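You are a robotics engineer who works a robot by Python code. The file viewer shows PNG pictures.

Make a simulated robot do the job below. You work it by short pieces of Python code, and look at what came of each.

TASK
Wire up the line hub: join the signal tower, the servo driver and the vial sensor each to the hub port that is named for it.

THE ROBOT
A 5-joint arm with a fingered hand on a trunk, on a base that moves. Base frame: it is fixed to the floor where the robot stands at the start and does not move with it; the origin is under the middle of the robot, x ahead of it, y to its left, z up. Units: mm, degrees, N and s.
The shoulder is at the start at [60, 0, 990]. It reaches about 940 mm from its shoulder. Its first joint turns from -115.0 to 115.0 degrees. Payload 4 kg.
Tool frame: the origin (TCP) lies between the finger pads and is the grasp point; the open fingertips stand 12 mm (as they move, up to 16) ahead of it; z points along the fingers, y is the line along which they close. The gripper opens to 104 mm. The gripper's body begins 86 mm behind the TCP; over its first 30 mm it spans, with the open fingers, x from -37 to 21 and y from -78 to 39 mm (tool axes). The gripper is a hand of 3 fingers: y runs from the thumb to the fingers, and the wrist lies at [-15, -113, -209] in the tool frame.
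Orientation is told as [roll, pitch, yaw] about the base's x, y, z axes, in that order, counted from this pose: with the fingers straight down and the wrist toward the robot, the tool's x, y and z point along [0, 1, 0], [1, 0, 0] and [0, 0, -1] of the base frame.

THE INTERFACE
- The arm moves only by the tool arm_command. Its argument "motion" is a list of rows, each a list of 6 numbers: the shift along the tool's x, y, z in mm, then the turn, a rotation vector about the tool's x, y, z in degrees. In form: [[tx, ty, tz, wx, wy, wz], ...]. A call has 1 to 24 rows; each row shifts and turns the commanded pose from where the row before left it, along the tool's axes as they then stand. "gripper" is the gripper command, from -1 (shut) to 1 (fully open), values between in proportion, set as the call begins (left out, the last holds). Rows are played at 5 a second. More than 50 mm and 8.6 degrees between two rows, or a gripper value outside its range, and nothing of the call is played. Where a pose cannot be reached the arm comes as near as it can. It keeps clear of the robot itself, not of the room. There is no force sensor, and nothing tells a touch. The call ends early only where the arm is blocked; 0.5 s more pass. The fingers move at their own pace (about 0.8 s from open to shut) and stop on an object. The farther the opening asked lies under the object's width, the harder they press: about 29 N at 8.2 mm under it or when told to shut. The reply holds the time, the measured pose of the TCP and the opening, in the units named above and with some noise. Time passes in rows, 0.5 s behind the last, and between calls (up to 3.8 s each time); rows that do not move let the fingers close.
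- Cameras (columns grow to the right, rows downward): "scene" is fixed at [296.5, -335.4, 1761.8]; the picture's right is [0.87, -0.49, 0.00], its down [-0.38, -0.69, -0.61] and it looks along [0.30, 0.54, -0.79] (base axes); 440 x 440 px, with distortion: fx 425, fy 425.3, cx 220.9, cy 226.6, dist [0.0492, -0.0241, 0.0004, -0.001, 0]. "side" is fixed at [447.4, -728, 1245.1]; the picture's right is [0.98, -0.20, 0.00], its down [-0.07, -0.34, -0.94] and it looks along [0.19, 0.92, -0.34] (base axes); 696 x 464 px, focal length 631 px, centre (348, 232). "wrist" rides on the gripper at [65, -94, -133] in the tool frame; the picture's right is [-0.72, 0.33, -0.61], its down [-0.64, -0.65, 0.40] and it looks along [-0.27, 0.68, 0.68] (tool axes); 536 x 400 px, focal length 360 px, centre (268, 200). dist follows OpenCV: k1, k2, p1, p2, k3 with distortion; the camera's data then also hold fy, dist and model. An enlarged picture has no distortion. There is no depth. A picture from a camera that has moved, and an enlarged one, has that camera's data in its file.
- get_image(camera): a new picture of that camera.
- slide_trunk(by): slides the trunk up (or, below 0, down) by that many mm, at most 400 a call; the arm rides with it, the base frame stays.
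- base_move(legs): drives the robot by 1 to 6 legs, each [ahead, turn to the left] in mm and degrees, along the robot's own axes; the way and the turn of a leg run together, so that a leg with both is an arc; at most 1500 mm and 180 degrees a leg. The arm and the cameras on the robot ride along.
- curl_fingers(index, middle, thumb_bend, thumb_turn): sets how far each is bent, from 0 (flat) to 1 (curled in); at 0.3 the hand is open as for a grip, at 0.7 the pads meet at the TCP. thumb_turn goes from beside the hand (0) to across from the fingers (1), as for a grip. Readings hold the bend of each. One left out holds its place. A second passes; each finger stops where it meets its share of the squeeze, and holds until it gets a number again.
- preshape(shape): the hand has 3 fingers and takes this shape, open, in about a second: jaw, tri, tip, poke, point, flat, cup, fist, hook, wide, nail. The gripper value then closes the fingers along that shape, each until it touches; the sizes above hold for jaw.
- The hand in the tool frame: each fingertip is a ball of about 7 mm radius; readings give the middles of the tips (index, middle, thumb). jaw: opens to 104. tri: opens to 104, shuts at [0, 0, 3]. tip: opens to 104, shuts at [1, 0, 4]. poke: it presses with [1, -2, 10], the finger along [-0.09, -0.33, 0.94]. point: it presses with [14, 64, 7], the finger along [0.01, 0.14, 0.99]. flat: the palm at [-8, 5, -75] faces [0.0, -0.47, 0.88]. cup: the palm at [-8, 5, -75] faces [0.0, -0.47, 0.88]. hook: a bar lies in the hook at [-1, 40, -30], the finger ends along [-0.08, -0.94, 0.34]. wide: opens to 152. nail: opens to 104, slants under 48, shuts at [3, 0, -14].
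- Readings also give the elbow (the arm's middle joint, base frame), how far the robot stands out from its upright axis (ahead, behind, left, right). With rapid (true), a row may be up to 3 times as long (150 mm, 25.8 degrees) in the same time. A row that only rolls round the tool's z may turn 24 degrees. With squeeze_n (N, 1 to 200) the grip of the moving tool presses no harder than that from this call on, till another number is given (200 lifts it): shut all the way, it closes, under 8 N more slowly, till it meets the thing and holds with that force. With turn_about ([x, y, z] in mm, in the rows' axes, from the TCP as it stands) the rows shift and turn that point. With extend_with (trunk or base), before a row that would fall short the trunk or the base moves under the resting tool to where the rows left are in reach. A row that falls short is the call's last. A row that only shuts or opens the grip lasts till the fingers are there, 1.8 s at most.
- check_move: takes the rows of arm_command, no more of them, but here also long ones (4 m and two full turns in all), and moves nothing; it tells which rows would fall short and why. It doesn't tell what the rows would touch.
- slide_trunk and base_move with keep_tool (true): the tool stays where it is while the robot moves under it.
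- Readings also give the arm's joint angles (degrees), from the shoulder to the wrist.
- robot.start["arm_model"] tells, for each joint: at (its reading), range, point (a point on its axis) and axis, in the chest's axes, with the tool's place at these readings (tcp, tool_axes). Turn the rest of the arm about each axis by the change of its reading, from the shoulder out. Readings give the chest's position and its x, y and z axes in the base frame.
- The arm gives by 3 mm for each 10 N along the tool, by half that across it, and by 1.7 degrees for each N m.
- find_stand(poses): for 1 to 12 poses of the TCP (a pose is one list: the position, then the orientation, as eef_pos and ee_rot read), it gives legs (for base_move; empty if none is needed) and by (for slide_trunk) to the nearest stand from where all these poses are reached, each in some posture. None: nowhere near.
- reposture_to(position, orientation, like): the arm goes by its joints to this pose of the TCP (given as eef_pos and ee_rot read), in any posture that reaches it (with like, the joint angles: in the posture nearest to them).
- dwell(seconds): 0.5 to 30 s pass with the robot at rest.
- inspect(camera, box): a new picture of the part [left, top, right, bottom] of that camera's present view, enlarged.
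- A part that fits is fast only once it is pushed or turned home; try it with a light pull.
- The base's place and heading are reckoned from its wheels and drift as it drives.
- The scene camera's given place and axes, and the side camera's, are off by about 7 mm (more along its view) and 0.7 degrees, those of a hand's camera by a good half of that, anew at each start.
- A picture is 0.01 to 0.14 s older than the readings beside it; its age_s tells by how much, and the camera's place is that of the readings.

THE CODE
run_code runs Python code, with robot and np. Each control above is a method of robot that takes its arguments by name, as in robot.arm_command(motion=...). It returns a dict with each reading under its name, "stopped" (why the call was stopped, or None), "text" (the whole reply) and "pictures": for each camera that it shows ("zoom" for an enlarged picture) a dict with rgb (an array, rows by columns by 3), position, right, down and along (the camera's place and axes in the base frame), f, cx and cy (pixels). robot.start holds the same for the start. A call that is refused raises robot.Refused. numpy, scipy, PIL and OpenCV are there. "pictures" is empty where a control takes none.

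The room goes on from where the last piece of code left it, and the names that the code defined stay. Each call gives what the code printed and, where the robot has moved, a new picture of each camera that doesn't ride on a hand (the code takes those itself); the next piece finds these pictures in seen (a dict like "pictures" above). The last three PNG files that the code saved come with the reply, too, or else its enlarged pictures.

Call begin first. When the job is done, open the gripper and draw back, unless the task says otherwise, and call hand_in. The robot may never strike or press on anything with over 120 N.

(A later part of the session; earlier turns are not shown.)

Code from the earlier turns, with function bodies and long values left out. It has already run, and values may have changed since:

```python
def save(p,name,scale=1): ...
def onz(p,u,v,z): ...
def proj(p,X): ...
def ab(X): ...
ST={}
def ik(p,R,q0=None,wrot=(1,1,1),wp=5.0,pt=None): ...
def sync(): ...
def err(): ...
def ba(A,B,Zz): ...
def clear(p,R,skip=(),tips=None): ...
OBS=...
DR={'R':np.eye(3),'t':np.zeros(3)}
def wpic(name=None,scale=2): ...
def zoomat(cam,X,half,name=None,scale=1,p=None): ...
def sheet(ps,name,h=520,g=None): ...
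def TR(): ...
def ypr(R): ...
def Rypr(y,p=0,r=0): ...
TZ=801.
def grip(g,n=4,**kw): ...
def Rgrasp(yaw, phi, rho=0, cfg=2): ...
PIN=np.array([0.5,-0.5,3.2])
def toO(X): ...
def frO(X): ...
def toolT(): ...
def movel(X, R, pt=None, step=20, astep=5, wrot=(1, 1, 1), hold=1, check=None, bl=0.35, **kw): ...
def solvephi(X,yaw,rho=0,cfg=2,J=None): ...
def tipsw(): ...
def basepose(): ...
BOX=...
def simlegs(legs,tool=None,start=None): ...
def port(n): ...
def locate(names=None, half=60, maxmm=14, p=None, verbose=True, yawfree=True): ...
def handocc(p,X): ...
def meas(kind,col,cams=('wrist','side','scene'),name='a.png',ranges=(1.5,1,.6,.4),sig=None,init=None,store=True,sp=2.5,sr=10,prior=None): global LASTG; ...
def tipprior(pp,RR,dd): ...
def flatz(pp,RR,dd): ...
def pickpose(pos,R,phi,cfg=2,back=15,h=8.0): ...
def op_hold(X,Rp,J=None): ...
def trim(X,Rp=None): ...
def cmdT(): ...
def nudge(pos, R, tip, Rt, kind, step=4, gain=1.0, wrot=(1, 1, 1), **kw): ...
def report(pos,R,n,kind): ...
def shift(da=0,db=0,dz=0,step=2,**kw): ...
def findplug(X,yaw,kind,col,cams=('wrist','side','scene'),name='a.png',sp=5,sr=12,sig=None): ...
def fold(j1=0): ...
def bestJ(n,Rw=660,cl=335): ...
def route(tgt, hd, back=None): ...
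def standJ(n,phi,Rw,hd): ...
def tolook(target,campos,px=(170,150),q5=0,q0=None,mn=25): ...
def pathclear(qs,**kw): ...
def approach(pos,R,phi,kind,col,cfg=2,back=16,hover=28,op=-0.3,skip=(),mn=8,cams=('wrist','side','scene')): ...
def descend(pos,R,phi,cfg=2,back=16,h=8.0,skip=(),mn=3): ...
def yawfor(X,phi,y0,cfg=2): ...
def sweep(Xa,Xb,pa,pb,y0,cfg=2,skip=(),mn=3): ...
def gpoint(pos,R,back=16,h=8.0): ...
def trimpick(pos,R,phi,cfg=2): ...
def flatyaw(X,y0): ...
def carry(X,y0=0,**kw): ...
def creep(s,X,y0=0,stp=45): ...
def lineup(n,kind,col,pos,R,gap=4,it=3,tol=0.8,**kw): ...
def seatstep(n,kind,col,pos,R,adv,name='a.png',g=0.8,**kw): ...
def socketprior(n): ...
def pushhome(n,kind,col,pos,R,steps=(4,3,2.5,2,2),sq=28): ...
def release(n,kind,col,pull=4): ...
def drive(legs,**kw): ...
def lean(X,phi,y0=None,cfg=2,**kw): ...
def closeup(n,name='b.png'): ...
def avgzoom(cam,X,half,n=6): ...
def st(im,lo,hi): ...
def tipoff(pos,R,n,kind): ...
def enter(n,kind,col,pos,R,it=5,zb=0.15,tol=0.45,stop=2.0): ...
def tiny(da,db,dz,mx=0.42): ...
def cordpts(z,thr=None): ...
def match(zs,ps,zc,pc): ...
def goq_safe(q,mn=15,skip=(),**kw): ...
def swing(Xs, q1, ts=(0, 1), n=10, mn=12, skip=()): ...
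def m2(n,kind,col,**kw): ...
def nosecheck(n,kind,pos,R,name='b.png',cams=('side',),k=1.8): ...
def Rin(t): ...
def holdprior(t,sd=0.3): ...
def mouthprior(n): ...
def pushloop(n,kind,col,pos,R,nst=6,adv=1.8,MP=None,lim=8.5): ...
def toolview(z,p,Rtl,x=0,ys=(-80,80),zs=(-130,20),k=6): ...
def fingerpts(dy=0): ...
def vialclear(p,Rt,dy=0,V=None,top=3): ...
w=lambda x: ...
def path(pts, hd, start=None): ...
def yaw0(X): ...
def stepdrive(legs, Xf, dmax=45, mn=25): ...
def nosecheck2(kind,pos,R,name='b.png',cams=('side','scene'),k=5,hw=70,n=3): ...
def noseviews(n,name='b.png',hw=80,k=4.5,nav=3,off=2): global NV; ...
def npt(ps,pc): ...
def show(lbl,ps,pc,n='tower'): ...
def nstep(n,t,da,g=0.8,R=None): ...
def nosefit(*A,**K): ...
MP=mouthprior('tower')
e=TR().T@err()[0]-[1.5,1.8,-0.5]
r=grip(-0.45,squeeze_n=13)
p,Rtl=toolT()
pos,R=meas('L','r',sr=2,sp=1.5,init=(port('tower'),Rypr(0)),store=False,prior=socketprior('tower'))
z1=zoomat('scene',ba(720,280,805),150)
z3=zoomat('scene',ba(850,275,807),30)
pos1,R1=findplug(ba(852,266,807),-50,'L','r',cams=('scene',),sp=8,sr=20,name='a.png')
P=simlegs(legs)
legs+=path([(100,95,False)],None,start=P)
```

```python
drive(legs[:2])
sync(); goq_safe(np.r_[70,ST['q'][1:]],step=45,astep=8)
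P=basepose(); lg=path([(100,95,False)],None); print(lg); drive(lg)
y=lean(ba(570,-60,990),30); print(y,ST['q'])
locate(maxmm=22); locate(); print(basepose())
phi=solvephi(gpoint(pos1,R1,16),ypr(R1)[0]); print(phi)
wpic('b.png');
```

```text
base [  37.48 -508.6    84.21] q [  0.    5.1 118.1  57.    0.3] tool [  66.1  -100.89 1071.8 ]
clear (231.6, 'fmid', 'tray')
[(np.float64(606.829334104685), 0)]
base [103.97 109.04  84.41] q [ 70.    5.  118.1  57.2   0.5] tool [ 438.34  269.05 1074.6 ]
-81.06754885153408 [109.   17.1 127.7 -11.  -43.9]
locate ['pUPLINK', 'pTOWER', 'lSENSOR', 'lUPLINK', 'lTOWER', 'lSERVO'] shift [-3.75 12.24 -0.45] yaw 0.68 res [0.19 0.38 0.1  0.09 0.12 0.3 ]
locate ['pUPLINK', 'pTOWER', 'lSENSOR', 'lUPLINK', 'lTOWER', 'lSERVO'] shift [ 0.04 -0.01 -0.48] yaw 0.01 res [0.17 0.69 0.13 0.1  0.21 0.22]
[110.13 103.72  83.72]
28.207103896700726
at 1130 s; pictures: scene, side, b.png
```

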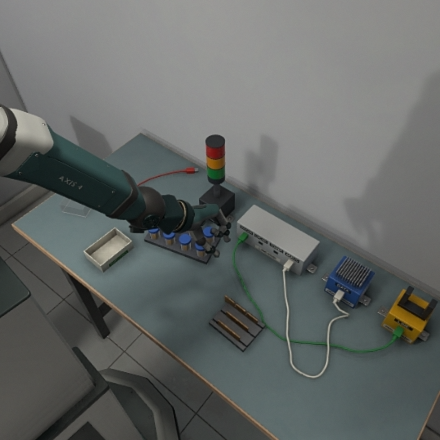

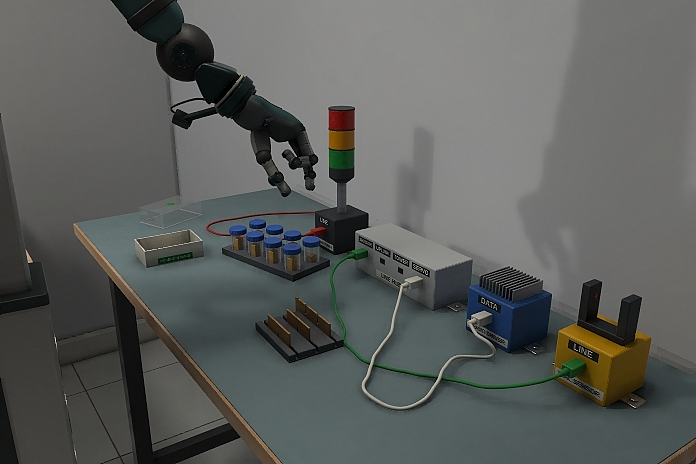

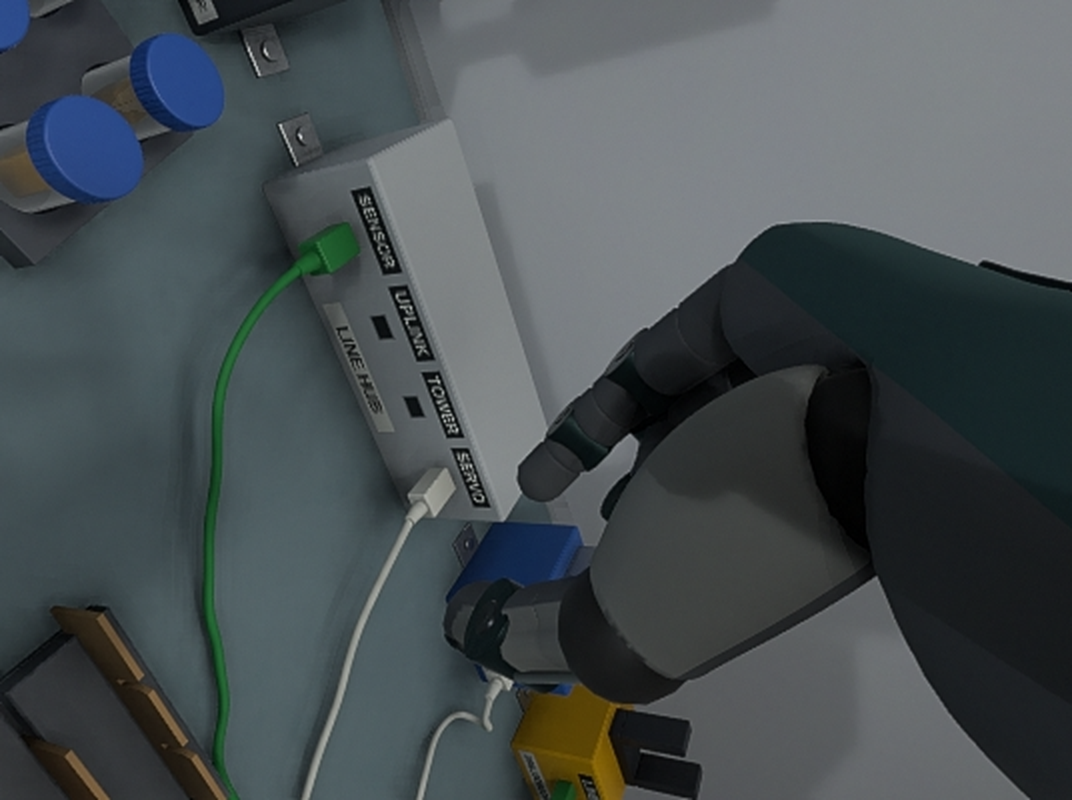

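```python
y=lean(ba(600,280,990),28)
X=gpoint(pos1,R1,16); Rg=Rgrasp(ypr(R1)[0],phi); print(max((ab(X-Rg@PIN+Rg@c)[0]+r,nm) for c,r,nm in fingerpts(10)),clear(X-Rg@PIN,Rg,skip=('table',)))
pos,R=approach(pos1,R1,phi,'L','r',back=16,op=-0.45); print(ab(pos),ypr(R))
wpic('b.png');
```

```text
(np.float64(872.6264718763705), 'idxDIP') (19.2, 'fmid', 'wall')
skew 0.0
fit [854.71 262.09 806.79] ypr [-48.59  -0.86  -0.43] n [114] inl 0.98 sd [0.59 0.11 0.4  0.88 0.68 0.57] sh [ 0. -0.] {}
[854.71 262.09 806.79] [-48.59  -0.86  -0.43]
at 1140 s; pictures: scene, side, a.png, b.png
```

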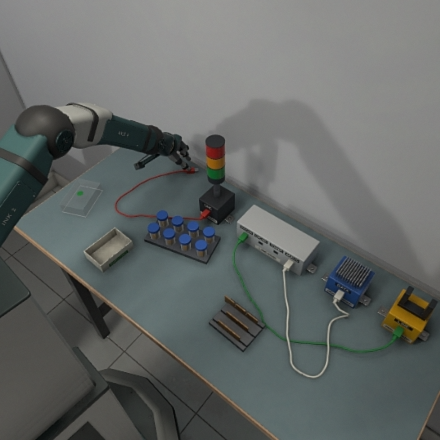

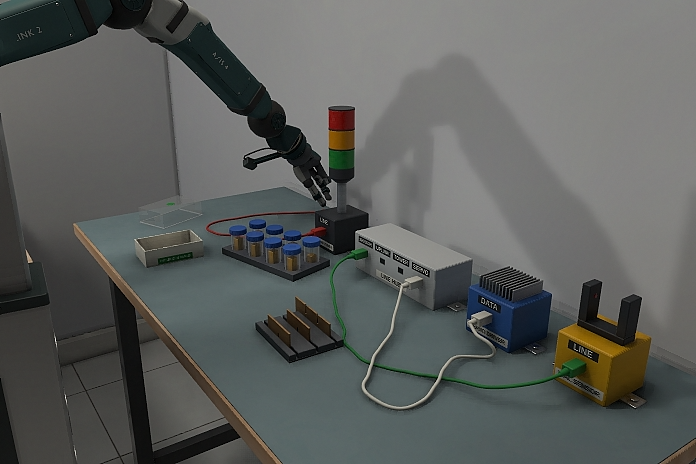

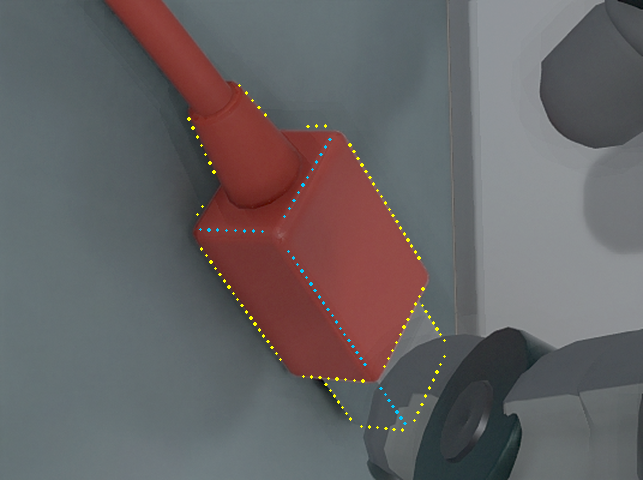

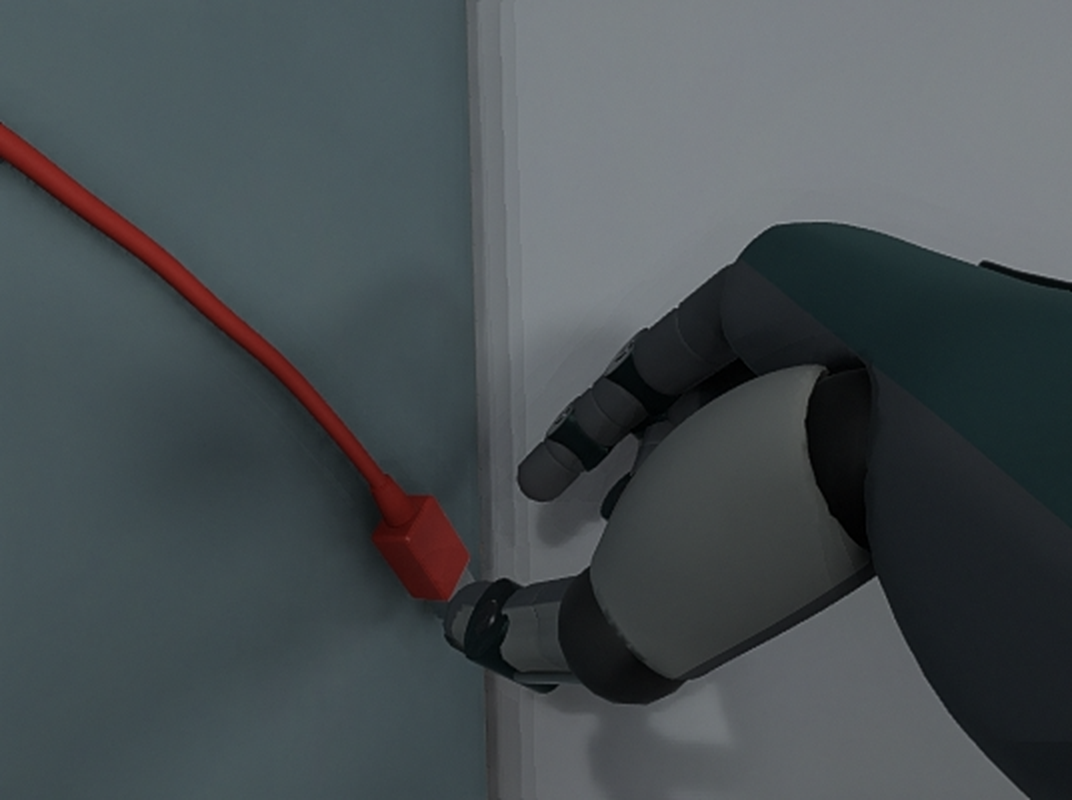

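```python
pos1,R1=pos.copy(),R.copy(); phi=solvephi(gpoint(pos1,R1,16),ypr(R1)[0])
Xg,Rg=descend(pos1,R1,phi,back=16)
r=grip(-1,n=8,squeeze_n=13); print(r['finger_gap'],ST['tips'])
shift(0,0,9,step=4)
pos,R=meas('L','r',cams=('wrist','scene'),sr=4,sp=2,prior=tipprior,name=None); print(ab(pos),ypr(R))
Xn=ba(825,278,TZ+7.6); yy=yawfor(Xn,48,-35); Rg=Rgrasp(yy,48); print(yy,clear(Xn-Rg@PIN,Rg,skip=('table',)),ik(toO(Xn),DR['R']@Rg,pt=PIN))
movel(Xn+[0,0,13],Rg,step=8,astep=3,check=(5,('table',)))
movel(Xn,Rg,step=3); print(err(),tipsw()[[0,2]])
pos,R=meas('L','r',cams=('wrist','scene'),init=(Xn+Rypr(yy)[:,0]*15,Rypr(yy,-4)),sr=8,sp=2,prior=tipprior,name='b.png'); print(ab(pos),ypr(R))
grip(-0.4,n=6,squeeze_n=13)
movel(Xn+[0,0,28],Rg,step=8)
pos,R=findplug(pos,ypr(R)[0],'L','r',cams=('wrist',),sp=4,sr=8,sig=0.01); print(ab(pos),ypr(R),solvephi(gpoint(pos,R,16),ypr(R)[0]))
```

```text
skew 0.0
tips [860.73 286.53 809.44 827.58 257.91 808.89] (array([-0. , -0.8,  0.2]), array([ 0. ,  0.1, -0.1]))
15.0 [[  1.1  14.3   4.3]
 [ -8.8  -3.3 -57.4]
 [ -0.2 -11.8   1.8]]
fit [854.8  260.95 818.64] ypr [-54.02  -5.33  -1.05] n [53, 74] inl 0.95 sd [0.59 0.89 0.93 1.41 1.75 1.93] sh [-0.61 -0.14  0.07 -0.1 ] {}
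 in hand [-13.85  -0.45  11.26] tilt [ -4.69 -22.38  -1.67] tips in plug [-17.77  13.13   1.14 -15.09 -12.9    3.24]
[854.8  260.95 818.64] [-54.02  -5.33  -1.05]
-34.049900936229214 (52.5, 'cam', 'rackall') (array([ 72.39,  64.7 ,  84.56, -26.97, -61.55]), array([ 0., -0., -0.]), array([0., 0., 0.]))
(array([0.6, 0.1, 0.3]), array([ 0.1,  0.1, -0.1])) [[834.98 288.76 808.29]
 [819.86 267.95 810.61]]
fit [837.87 269.94 811.25] ypr [-35.28  -4.82  -0.55] n [50, 101] inl 0.99 sd [0.47 0.64 0.75 1.04 0.84 1.02] sh [-0.28 -1.69  0.19 -0.15] {}
 in hand [-10.81  -0.24  12.3 ] tilt [ -0.4  -42.98  -1.02] tips in plug [-13.43  13.71  -1.7  -13.56 -12.03   0.39]
[837.87 269.94 811.25] [-35.28  -4.82  -0.55]
fit [841.11 268.72 806.78] ypr [-38.75  -0.1   -0.31] n [139] inl 1.00 sd [0.8  0.28 0.31 0.64 0.33 0.57] sh [0. 0.] {}
[841.11 268.72 806.78] [-38.75  -0.1   -0.31] 39.628722384603996
at 1153 s; pictures: scene, side, b.png, a.png
```

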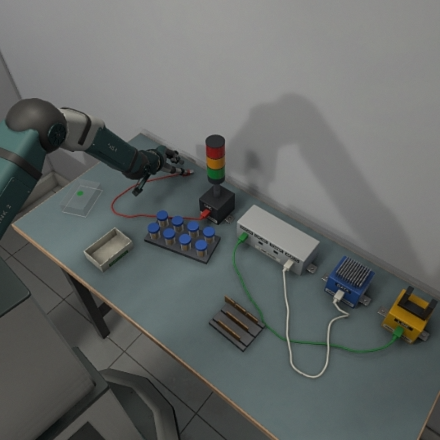

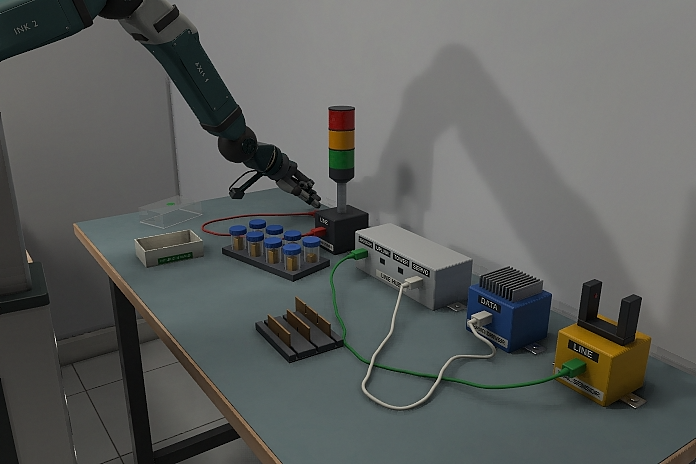

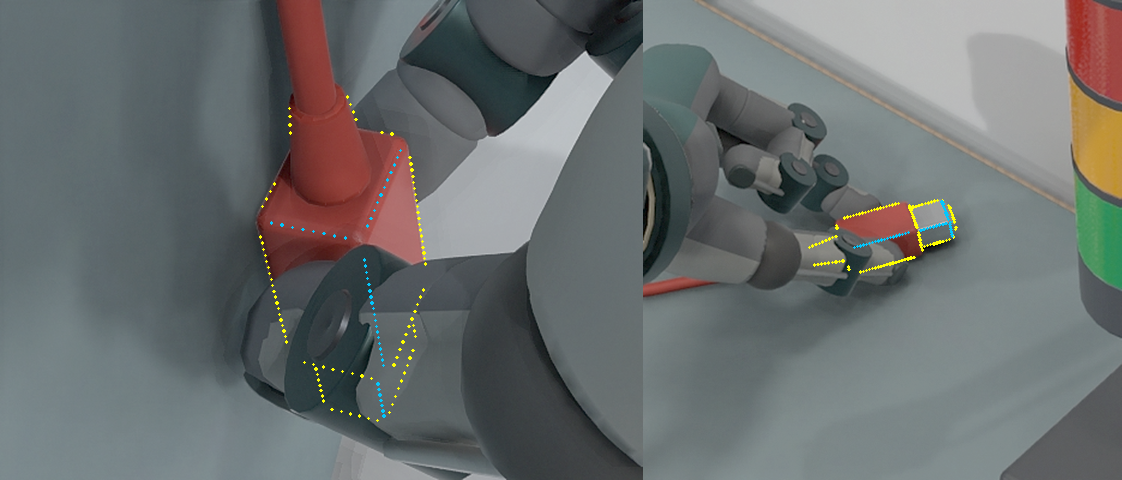

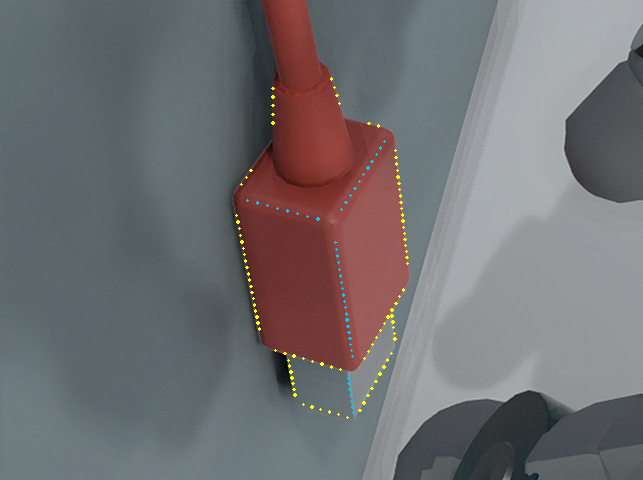

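```python
pos1,R1=pos.copy(),R.copy()
s=trimpick(pos1,R1,51); print(s); simlegs([(s,0)])
p,Rc=cmdT(); movel(p+ba(-45,-20,40),Rc,pt=np.zeros(3),check=(10,()))
drive([(s,0)])
phi=solvephi(gpoint(pos1,R1,16),ypr(R1)[0]); print(phi)
pos,R=approach(pos1,R1,phi,'L','r',back=16,op=-0.4); print(ab(pos),ypr(R),solvephi(gpoint(pos,R,16),ypr(R)[0]))
```

```text
78.55741277675244
end [118.72 181.81  83.72] min dist {'tabletop': 248, 'legL': 412, 'ltable': 276} 
base [114.35 176.55  83.82] q [ 73.2  50.7 100.9 -29.5 -62.1] tool [787.02 338.44 878.1 ]
50.793210359866706
skew -0.0
fit [839.73 268.25 806.76] ypr [-38.81  -0.05  -0.2 ] n [135] inl 0.99 sd [0.87 0.22 0.3  0.66 0.33 0.52] sh [0. 0.] {}
[839.73 268.25 806.76] [-38.81  -0.05  -0.2 ] 50.769525532932455
at 1160 s; pictures: scene, side, a.png
```

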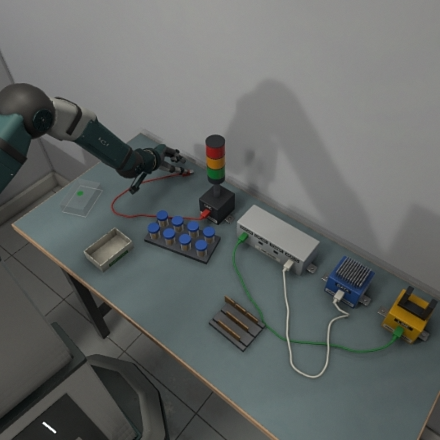

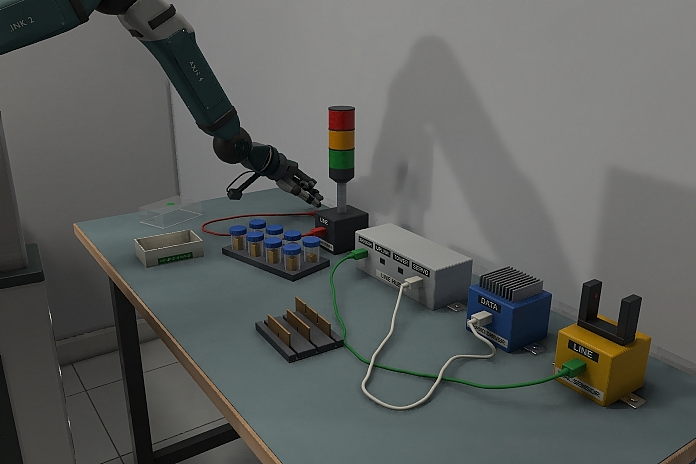

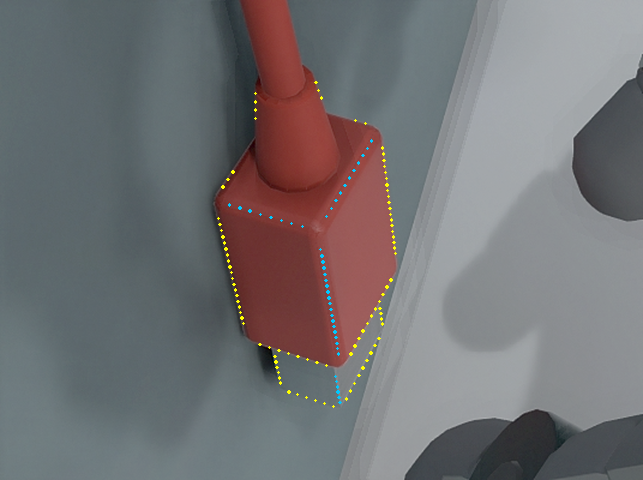

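```python
pos1,R1=pos.copy(),R.copy()
Xg,Rg=descend(pos1,R1,50.8,back=17.5,h=8.0)
print('tips',np.array([R1.T@(t-pos1) for t in [frO(ST['p']+ST['R']@tt) for tt in ST['tips'][[0,2]]]]))
r=grip(-1,n=8,squeeze_n=14); print(r['finger_gap'],ST['tips'])
shift(0,0,10,step=4)
pos,R=meas('L','r',cams=('wrist','scene'),sr=5,sp=2,prior=tipprior,name=None); print(ab(pos),ypr(R))
X=ba(810,255,870); carry(X,yaw0(X),step=8,check=(10,()))
pos,R=meas('L','r',cams=('wrist','side','scene'),sr=8,sp=2,prior=tipprior); print(ab(pos),ypr(R))
```

```text
skew 0.1
tips [842.42 296.65 808.92 812.67 260.9  809.69] (array([0.6, 0.5, 0.4]), array([ 0.1, -0. , -0.1]))
tips [[-15.7   23.81   2.26]
 [-16.48 -22.69   2.87]]
13.3 [[  2.7  12.5   4.6]
 [ -8.   -2.9 -58.1]
 [  0.  -12.6   2.1]]
fit [837.25 269.98 818.39] ypr [-40.26   0.16  -4.17] n [35, 103] inl 0.98 sd [0.47 0.65 0.73 0.77 0.74 1.07] sh [ 0.1  -0.94  0.12 -0.04] {}
 in hand [-8.07 -0.83 15.14] tilt [  3.87 -50.86  -6.76] tips in plug [-15.29  13.06  -0.76 -14.92 -12.24   1.04]
[837.25 269.98 818.39] [-40.26   0.16  -4.17]
fit [808.63 254.98 869.26] ypr [-43.33   0.11   4.71] n [48, 96, 105] inl 0.98 sd [0.32 0.55 0.42 0.56 0.49 0.76] sh [ 1.04 -0.33  0.08  0.05 -0.03  0.15] {}
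 in hand [-6.67 -0.33 15.37] tilt [ -3.16 -51.13   1.3 ] tips in plug [-13.86  12.43   1.01 -13.34 -12.55   2.6 ]
[808.63 254.98 869.26] [-43.33   0.11   4.71]
at 1168 s; pictures: scene, side, a.png
```

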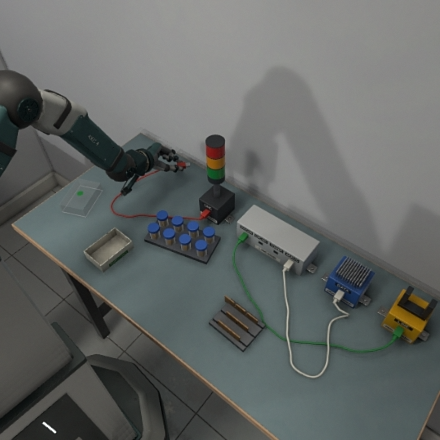

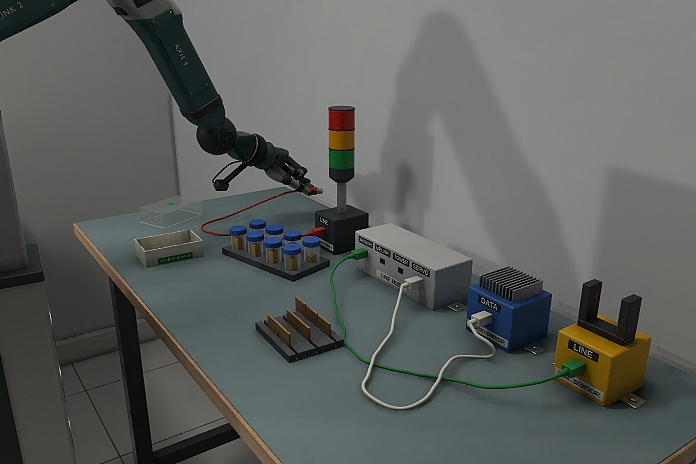

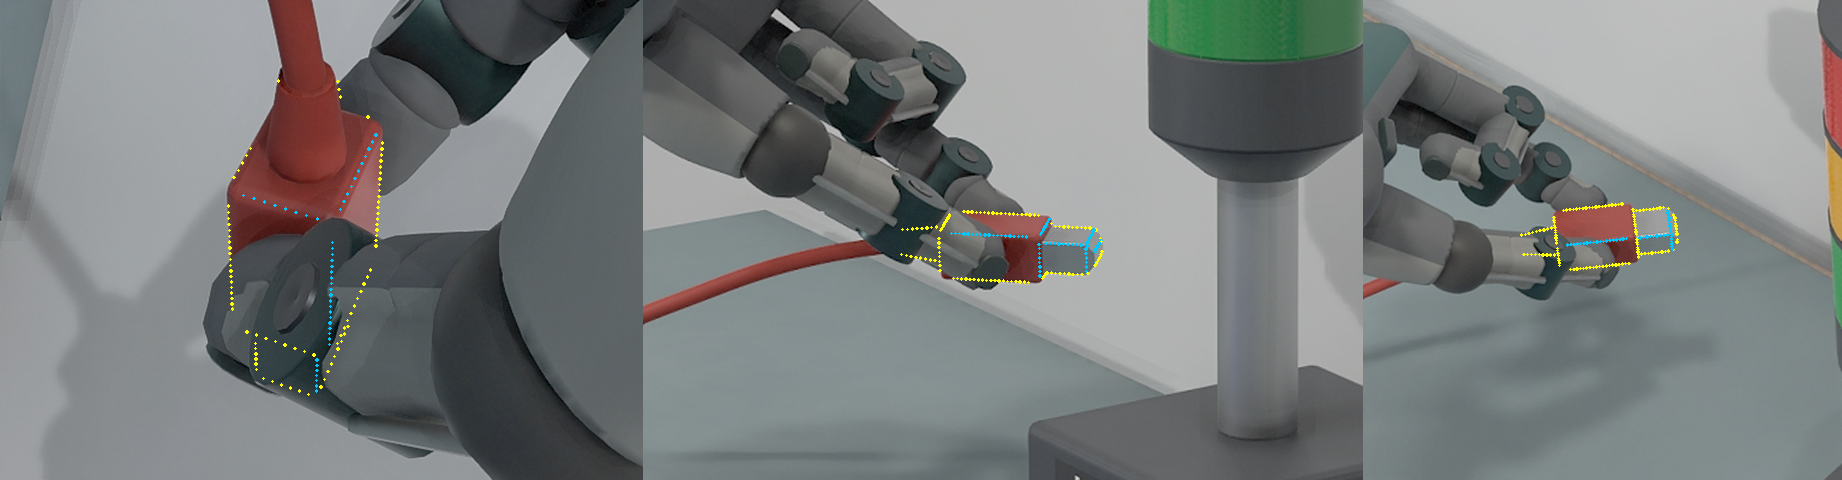

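```python
for X in [ba(750,215,900),ba(695,170,920),ba(678,110,925),ba(672,60,925)]:
    y=carry(X,yaw0(X),step=10,check=(14,())); print(y,ST['q'])
pos,R=meas('L','r',cams=('wrist','side','scene'),sr=8,sp=2,prior=tipprior); print(ab(pos),ypr(R))
sheet([zoomat('scene',ba(680,200,830),130),zoomat('side',ba(680,150,850),110)],'b.png',700,g=.8)
```

```text
-44.65892449787313 [ 82.6  42.7 114.6 -36.6 -64.9]
-49.04880065111034 [ 86.9  35.2 125.8 -40.5 -64.8]
-55.211770546778226 [ 93.   34.2 127.1 -40.8 -64.8]
-60.23762544577739 [ 98.1  34.8 125.4 -39.5 -64.9]
fit [673.55  58.62 923.96] ypr [-59.04  -1.01  -1.78] n [51, 117, 94] inl 0.98 sd [0.31 0.51 0.42 0.49 0.41 0.75] sh [ 0.16 -0.56  0.15 -0.04 -0.1   0.06] {}
 in hand [-7.39 -0.76 16.1 ] tilt [ -0.14 -50.12  -1.09] tips in plug [-14.61  13.1    1.51 -14.74 -12.32   2.71]
[673.55  58.62 923.96] [-59.04  -1.01  -1.78]
at 1176 s; pictures: scene, side, a.png, b.png
```

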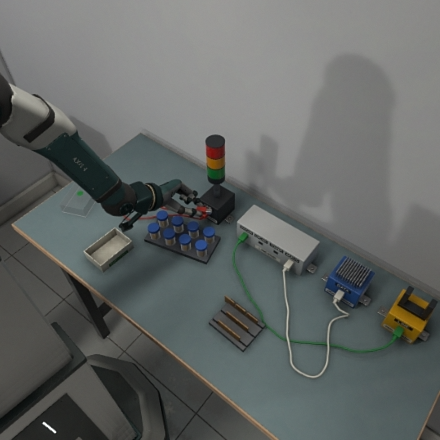

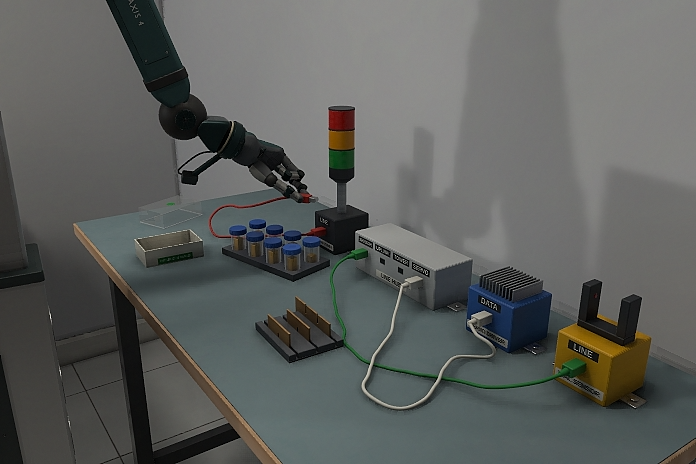

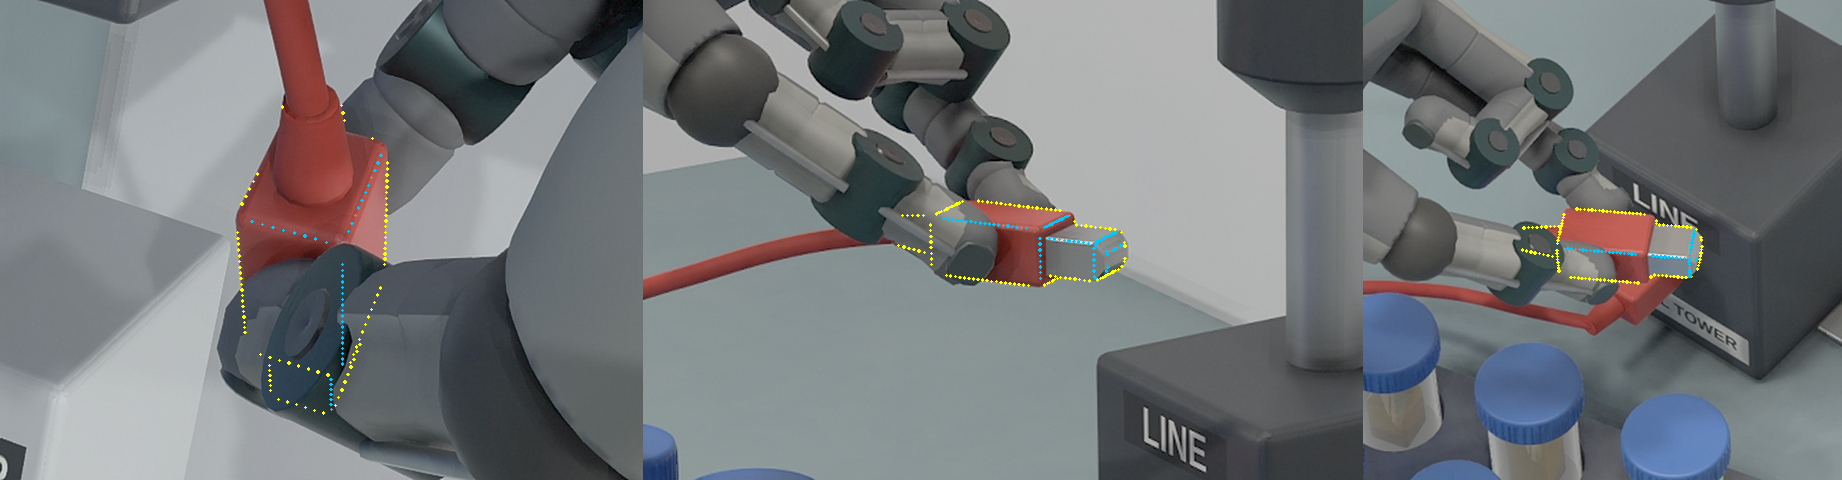

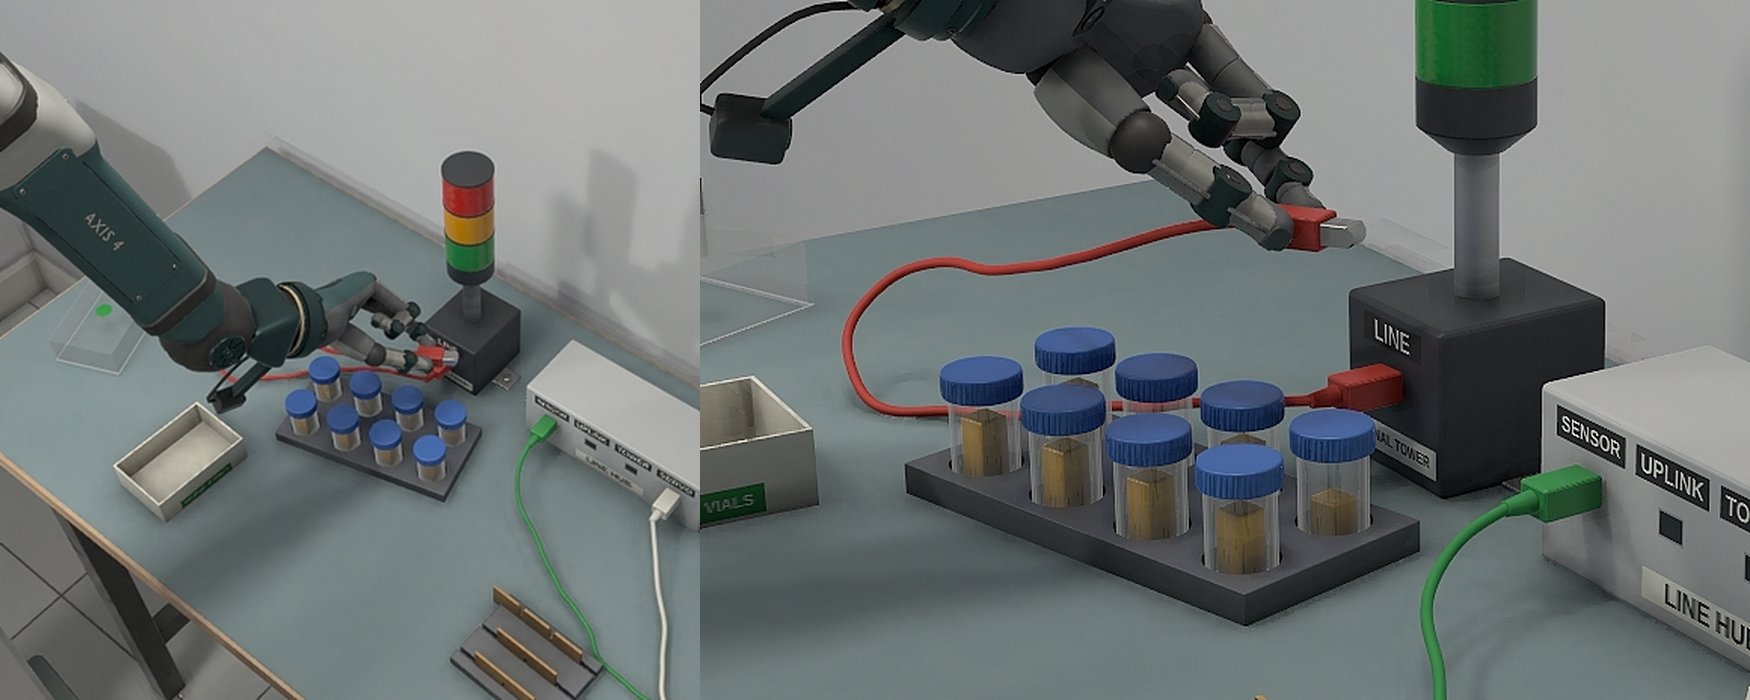

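```python
legs=path([(48,-698,True)],10); print(legs); simlegs(legs,tool=(680,-50))
d=legs[1][0]
Xa,Xb=ba(672,15,925),ba(690,-70,925)
stepdrive([legs[0],(d/2,0)],lambda s:Xa+(Xb-Xa)*s,dmax=40,mn=14)
pos,R=meas('L','r',cams=('wrist','side','scene'),sr=8,sp=5,prior=tipprior); print(ab(pos),ypr(R))
sheet([zoomat('scene',ba(680,100,830),130),zoomat('side',ba(680,80,850),130)],'b.png',700,g=.8)
```

```text
[(0, np.float64(1.8406996843435195)), (np.float64(-876.9679459545504), 0), (0, np.float64(-75.66342400453165))]
end [  48. -698.   10.] min dist {'tabletop': 252, 'legR': 355, 'legL': 418, 'ltable': 281} J1 -113..38 R 581..860
base [  81.26 -258.85   85.82] 7 steps; J1 [  86.69 -198.05 1036.61]
fit [689.59 -70.14 926.76] ypr [-29.91  -3.07   1.02] n [37, 91, 124] inl 0.97 sd [0.34 0.48 0.44 0.66 0.44 0.43] sh [-1.11 -0.46 -0.01 -0.15  0.03 -0.07] {}
 in hand [-9.16 -0.88 16.93] tilt [ -1.12 -47.31   0.57] tips in plug [-16.42  12.89   1.5  -17.18 -12.21   1.84]
[689.59 -70.14 926.76] [-29.91  -3.07   1.02]
at 1196 s; pictures: scene, side, a.png, b.png
```

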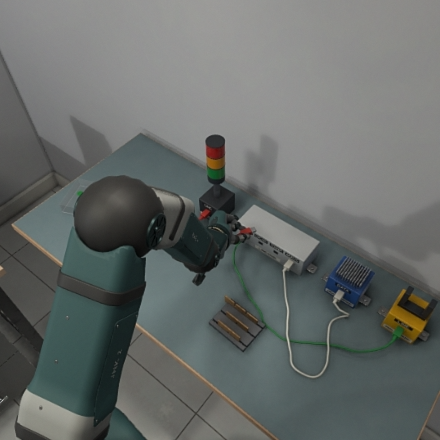

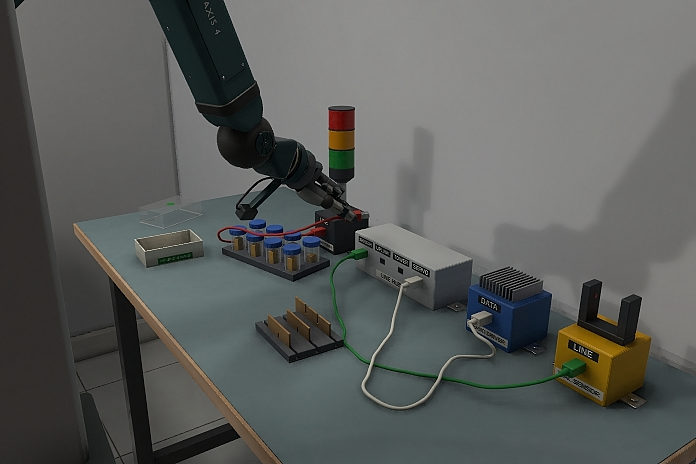

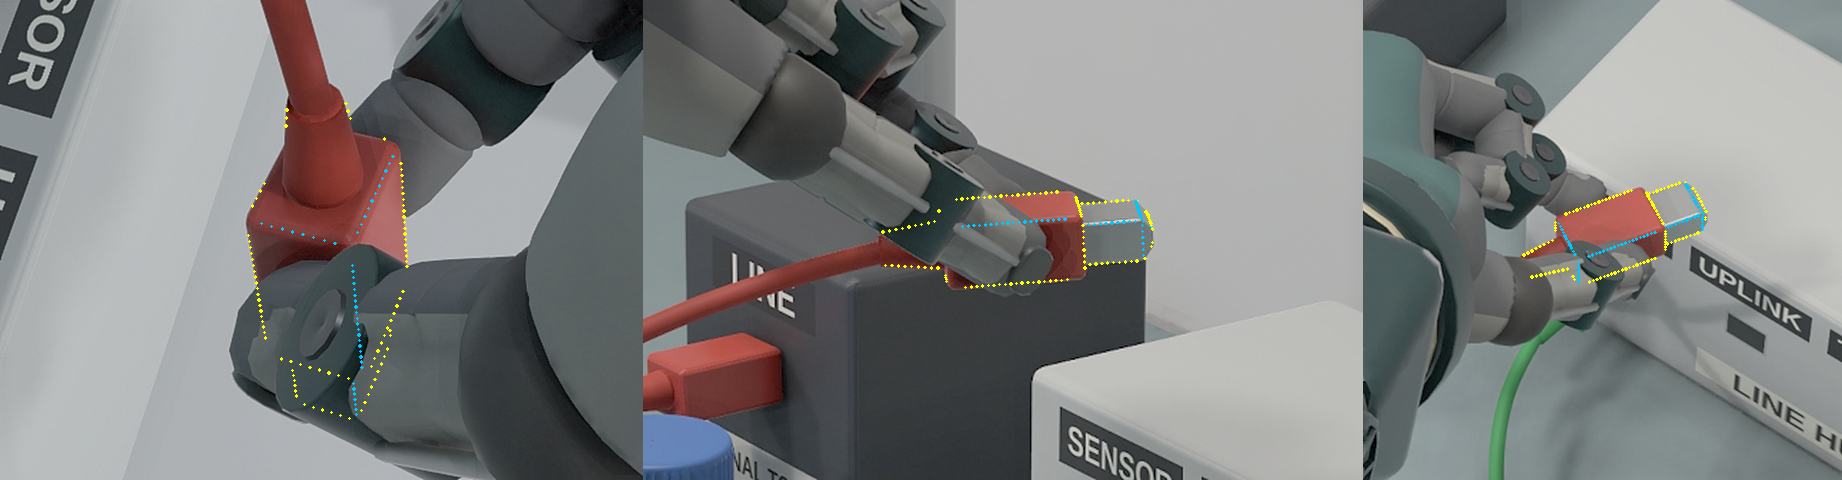

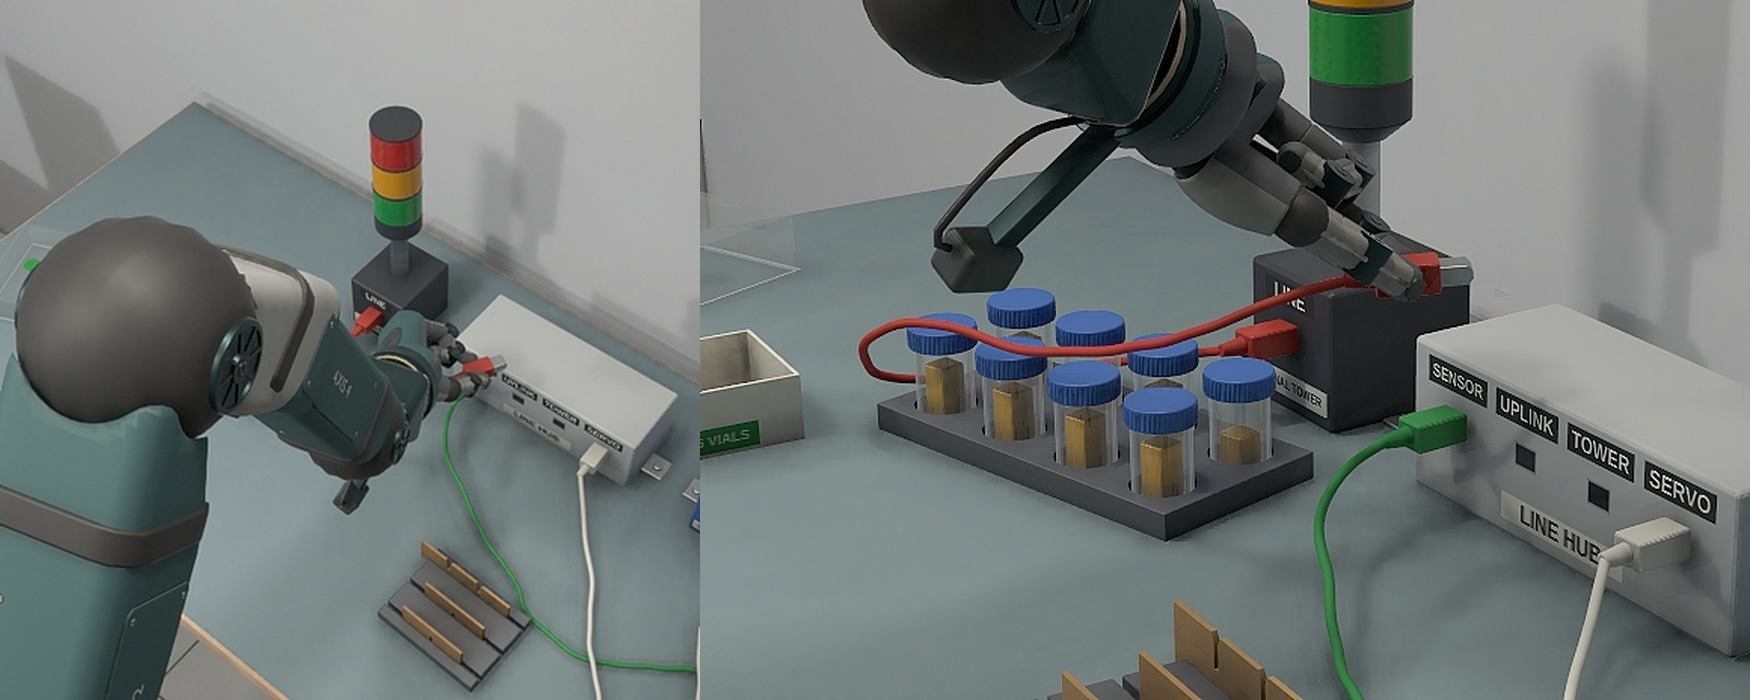

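```python
X=ba(735,-75,950); carry(X,yaw0(X),step=6,check=(14,()))
X=ba(745,-115,935); carry(X,yaw0(X),step=6,check=(14,()))
pos,R=meas('L','r',cams=('wrist','side','scene'),sr=8,sp=3,prior=tipprior,name=None); print(ab(pos),ypr(R))
sheet([zoomat('side',ba(640,110,850),95)],'b.png',750,g=.8); wpic('c.png');
```

```text
fit [ 744.48 -113.16  933.95] ypr [-35.69  -1.8   -0.92] n [45, 94, 112] inl 0.98 sd [0.35 0.46 0.43 0.64 0.32 0.52] sh [ 0.34 -0.18 -0.07 -0.04  0.09  0.14] {}
 in hand [-9.   -0.42 16.61] tilt [ -0.36 -45.51  -0.79] tips in plug [-16.06  12.34   2.11 -16.72 -12.78   2.07]
[ 744.48 -113.16  933.95] [-35.69  -1.8   -0.92]
at 1201 s; pictures: scene, side, b.png, c.png
```

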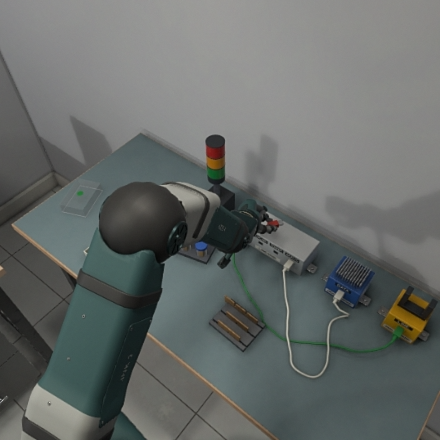

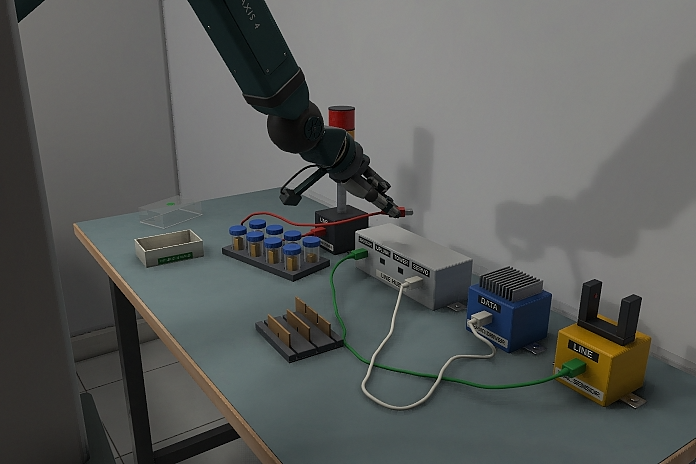

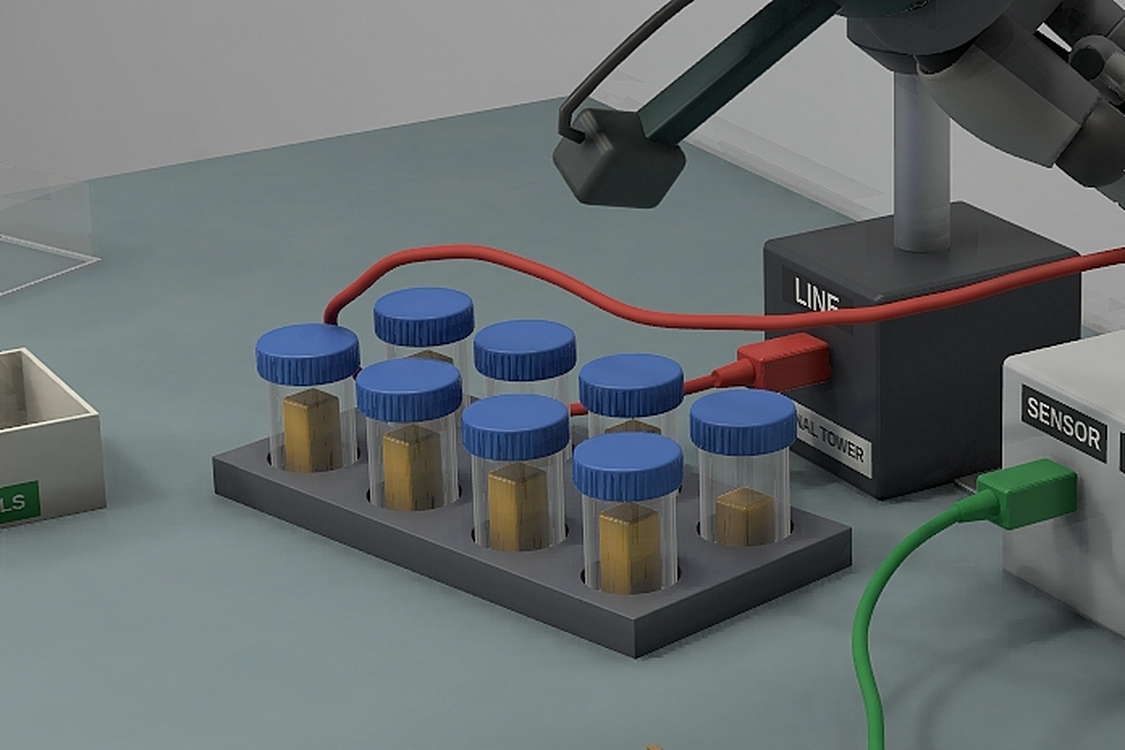

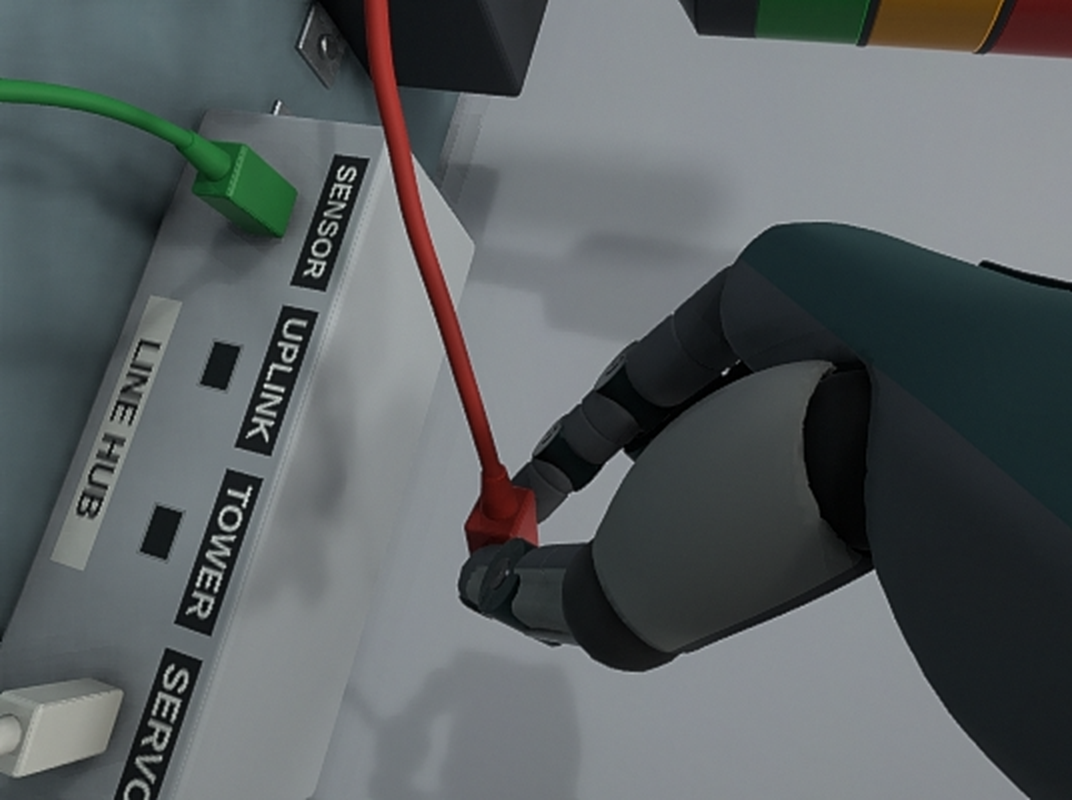

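```python
Xb=ba(748,-98,910)
carry(Xb,yaw0(Xb),step=6,check=(14,()))
legs=path([(48,-690,True)],None); print(legs)
stepdrive(legs,Xb,dmax=28,mn=14)
pos,R=meas('L','r',cams=('wrist','scene'),sr=8,sp=5,prior=tipprior); print(ab(pos),ypr(R))
sheet([zoomat('scene',ba(660,100,840),110)],'b.png',750,g=.8); wpic('c.png');
```

```text
[(np.float64(-432.43550073428605), 0)]
base [  49.44 -685.92   85.52] 8 steps; J1 [  53.6  -628.52 1036.5 ]
fit [750.29 -94.58 915.36] ypr [ -2.15 -13.14  -3.02] n [46] inl 0.93 sd [1.37 1.21 1.41 2.06 2.04 2.32] sh [-0.01  0.02] {}
 in hand [-13.84   1.88  14.26] tilt [  6.49 -32.02  -2.92] tips in plug [-16.29  12.91   1.74 -18.4  -12.94   2.12]
[750.29 -94.58 915.36] [ -2.15 -13.14  -3.02]
at 1228 s; pictures: scene, side, a.png, b.png, c.png
```

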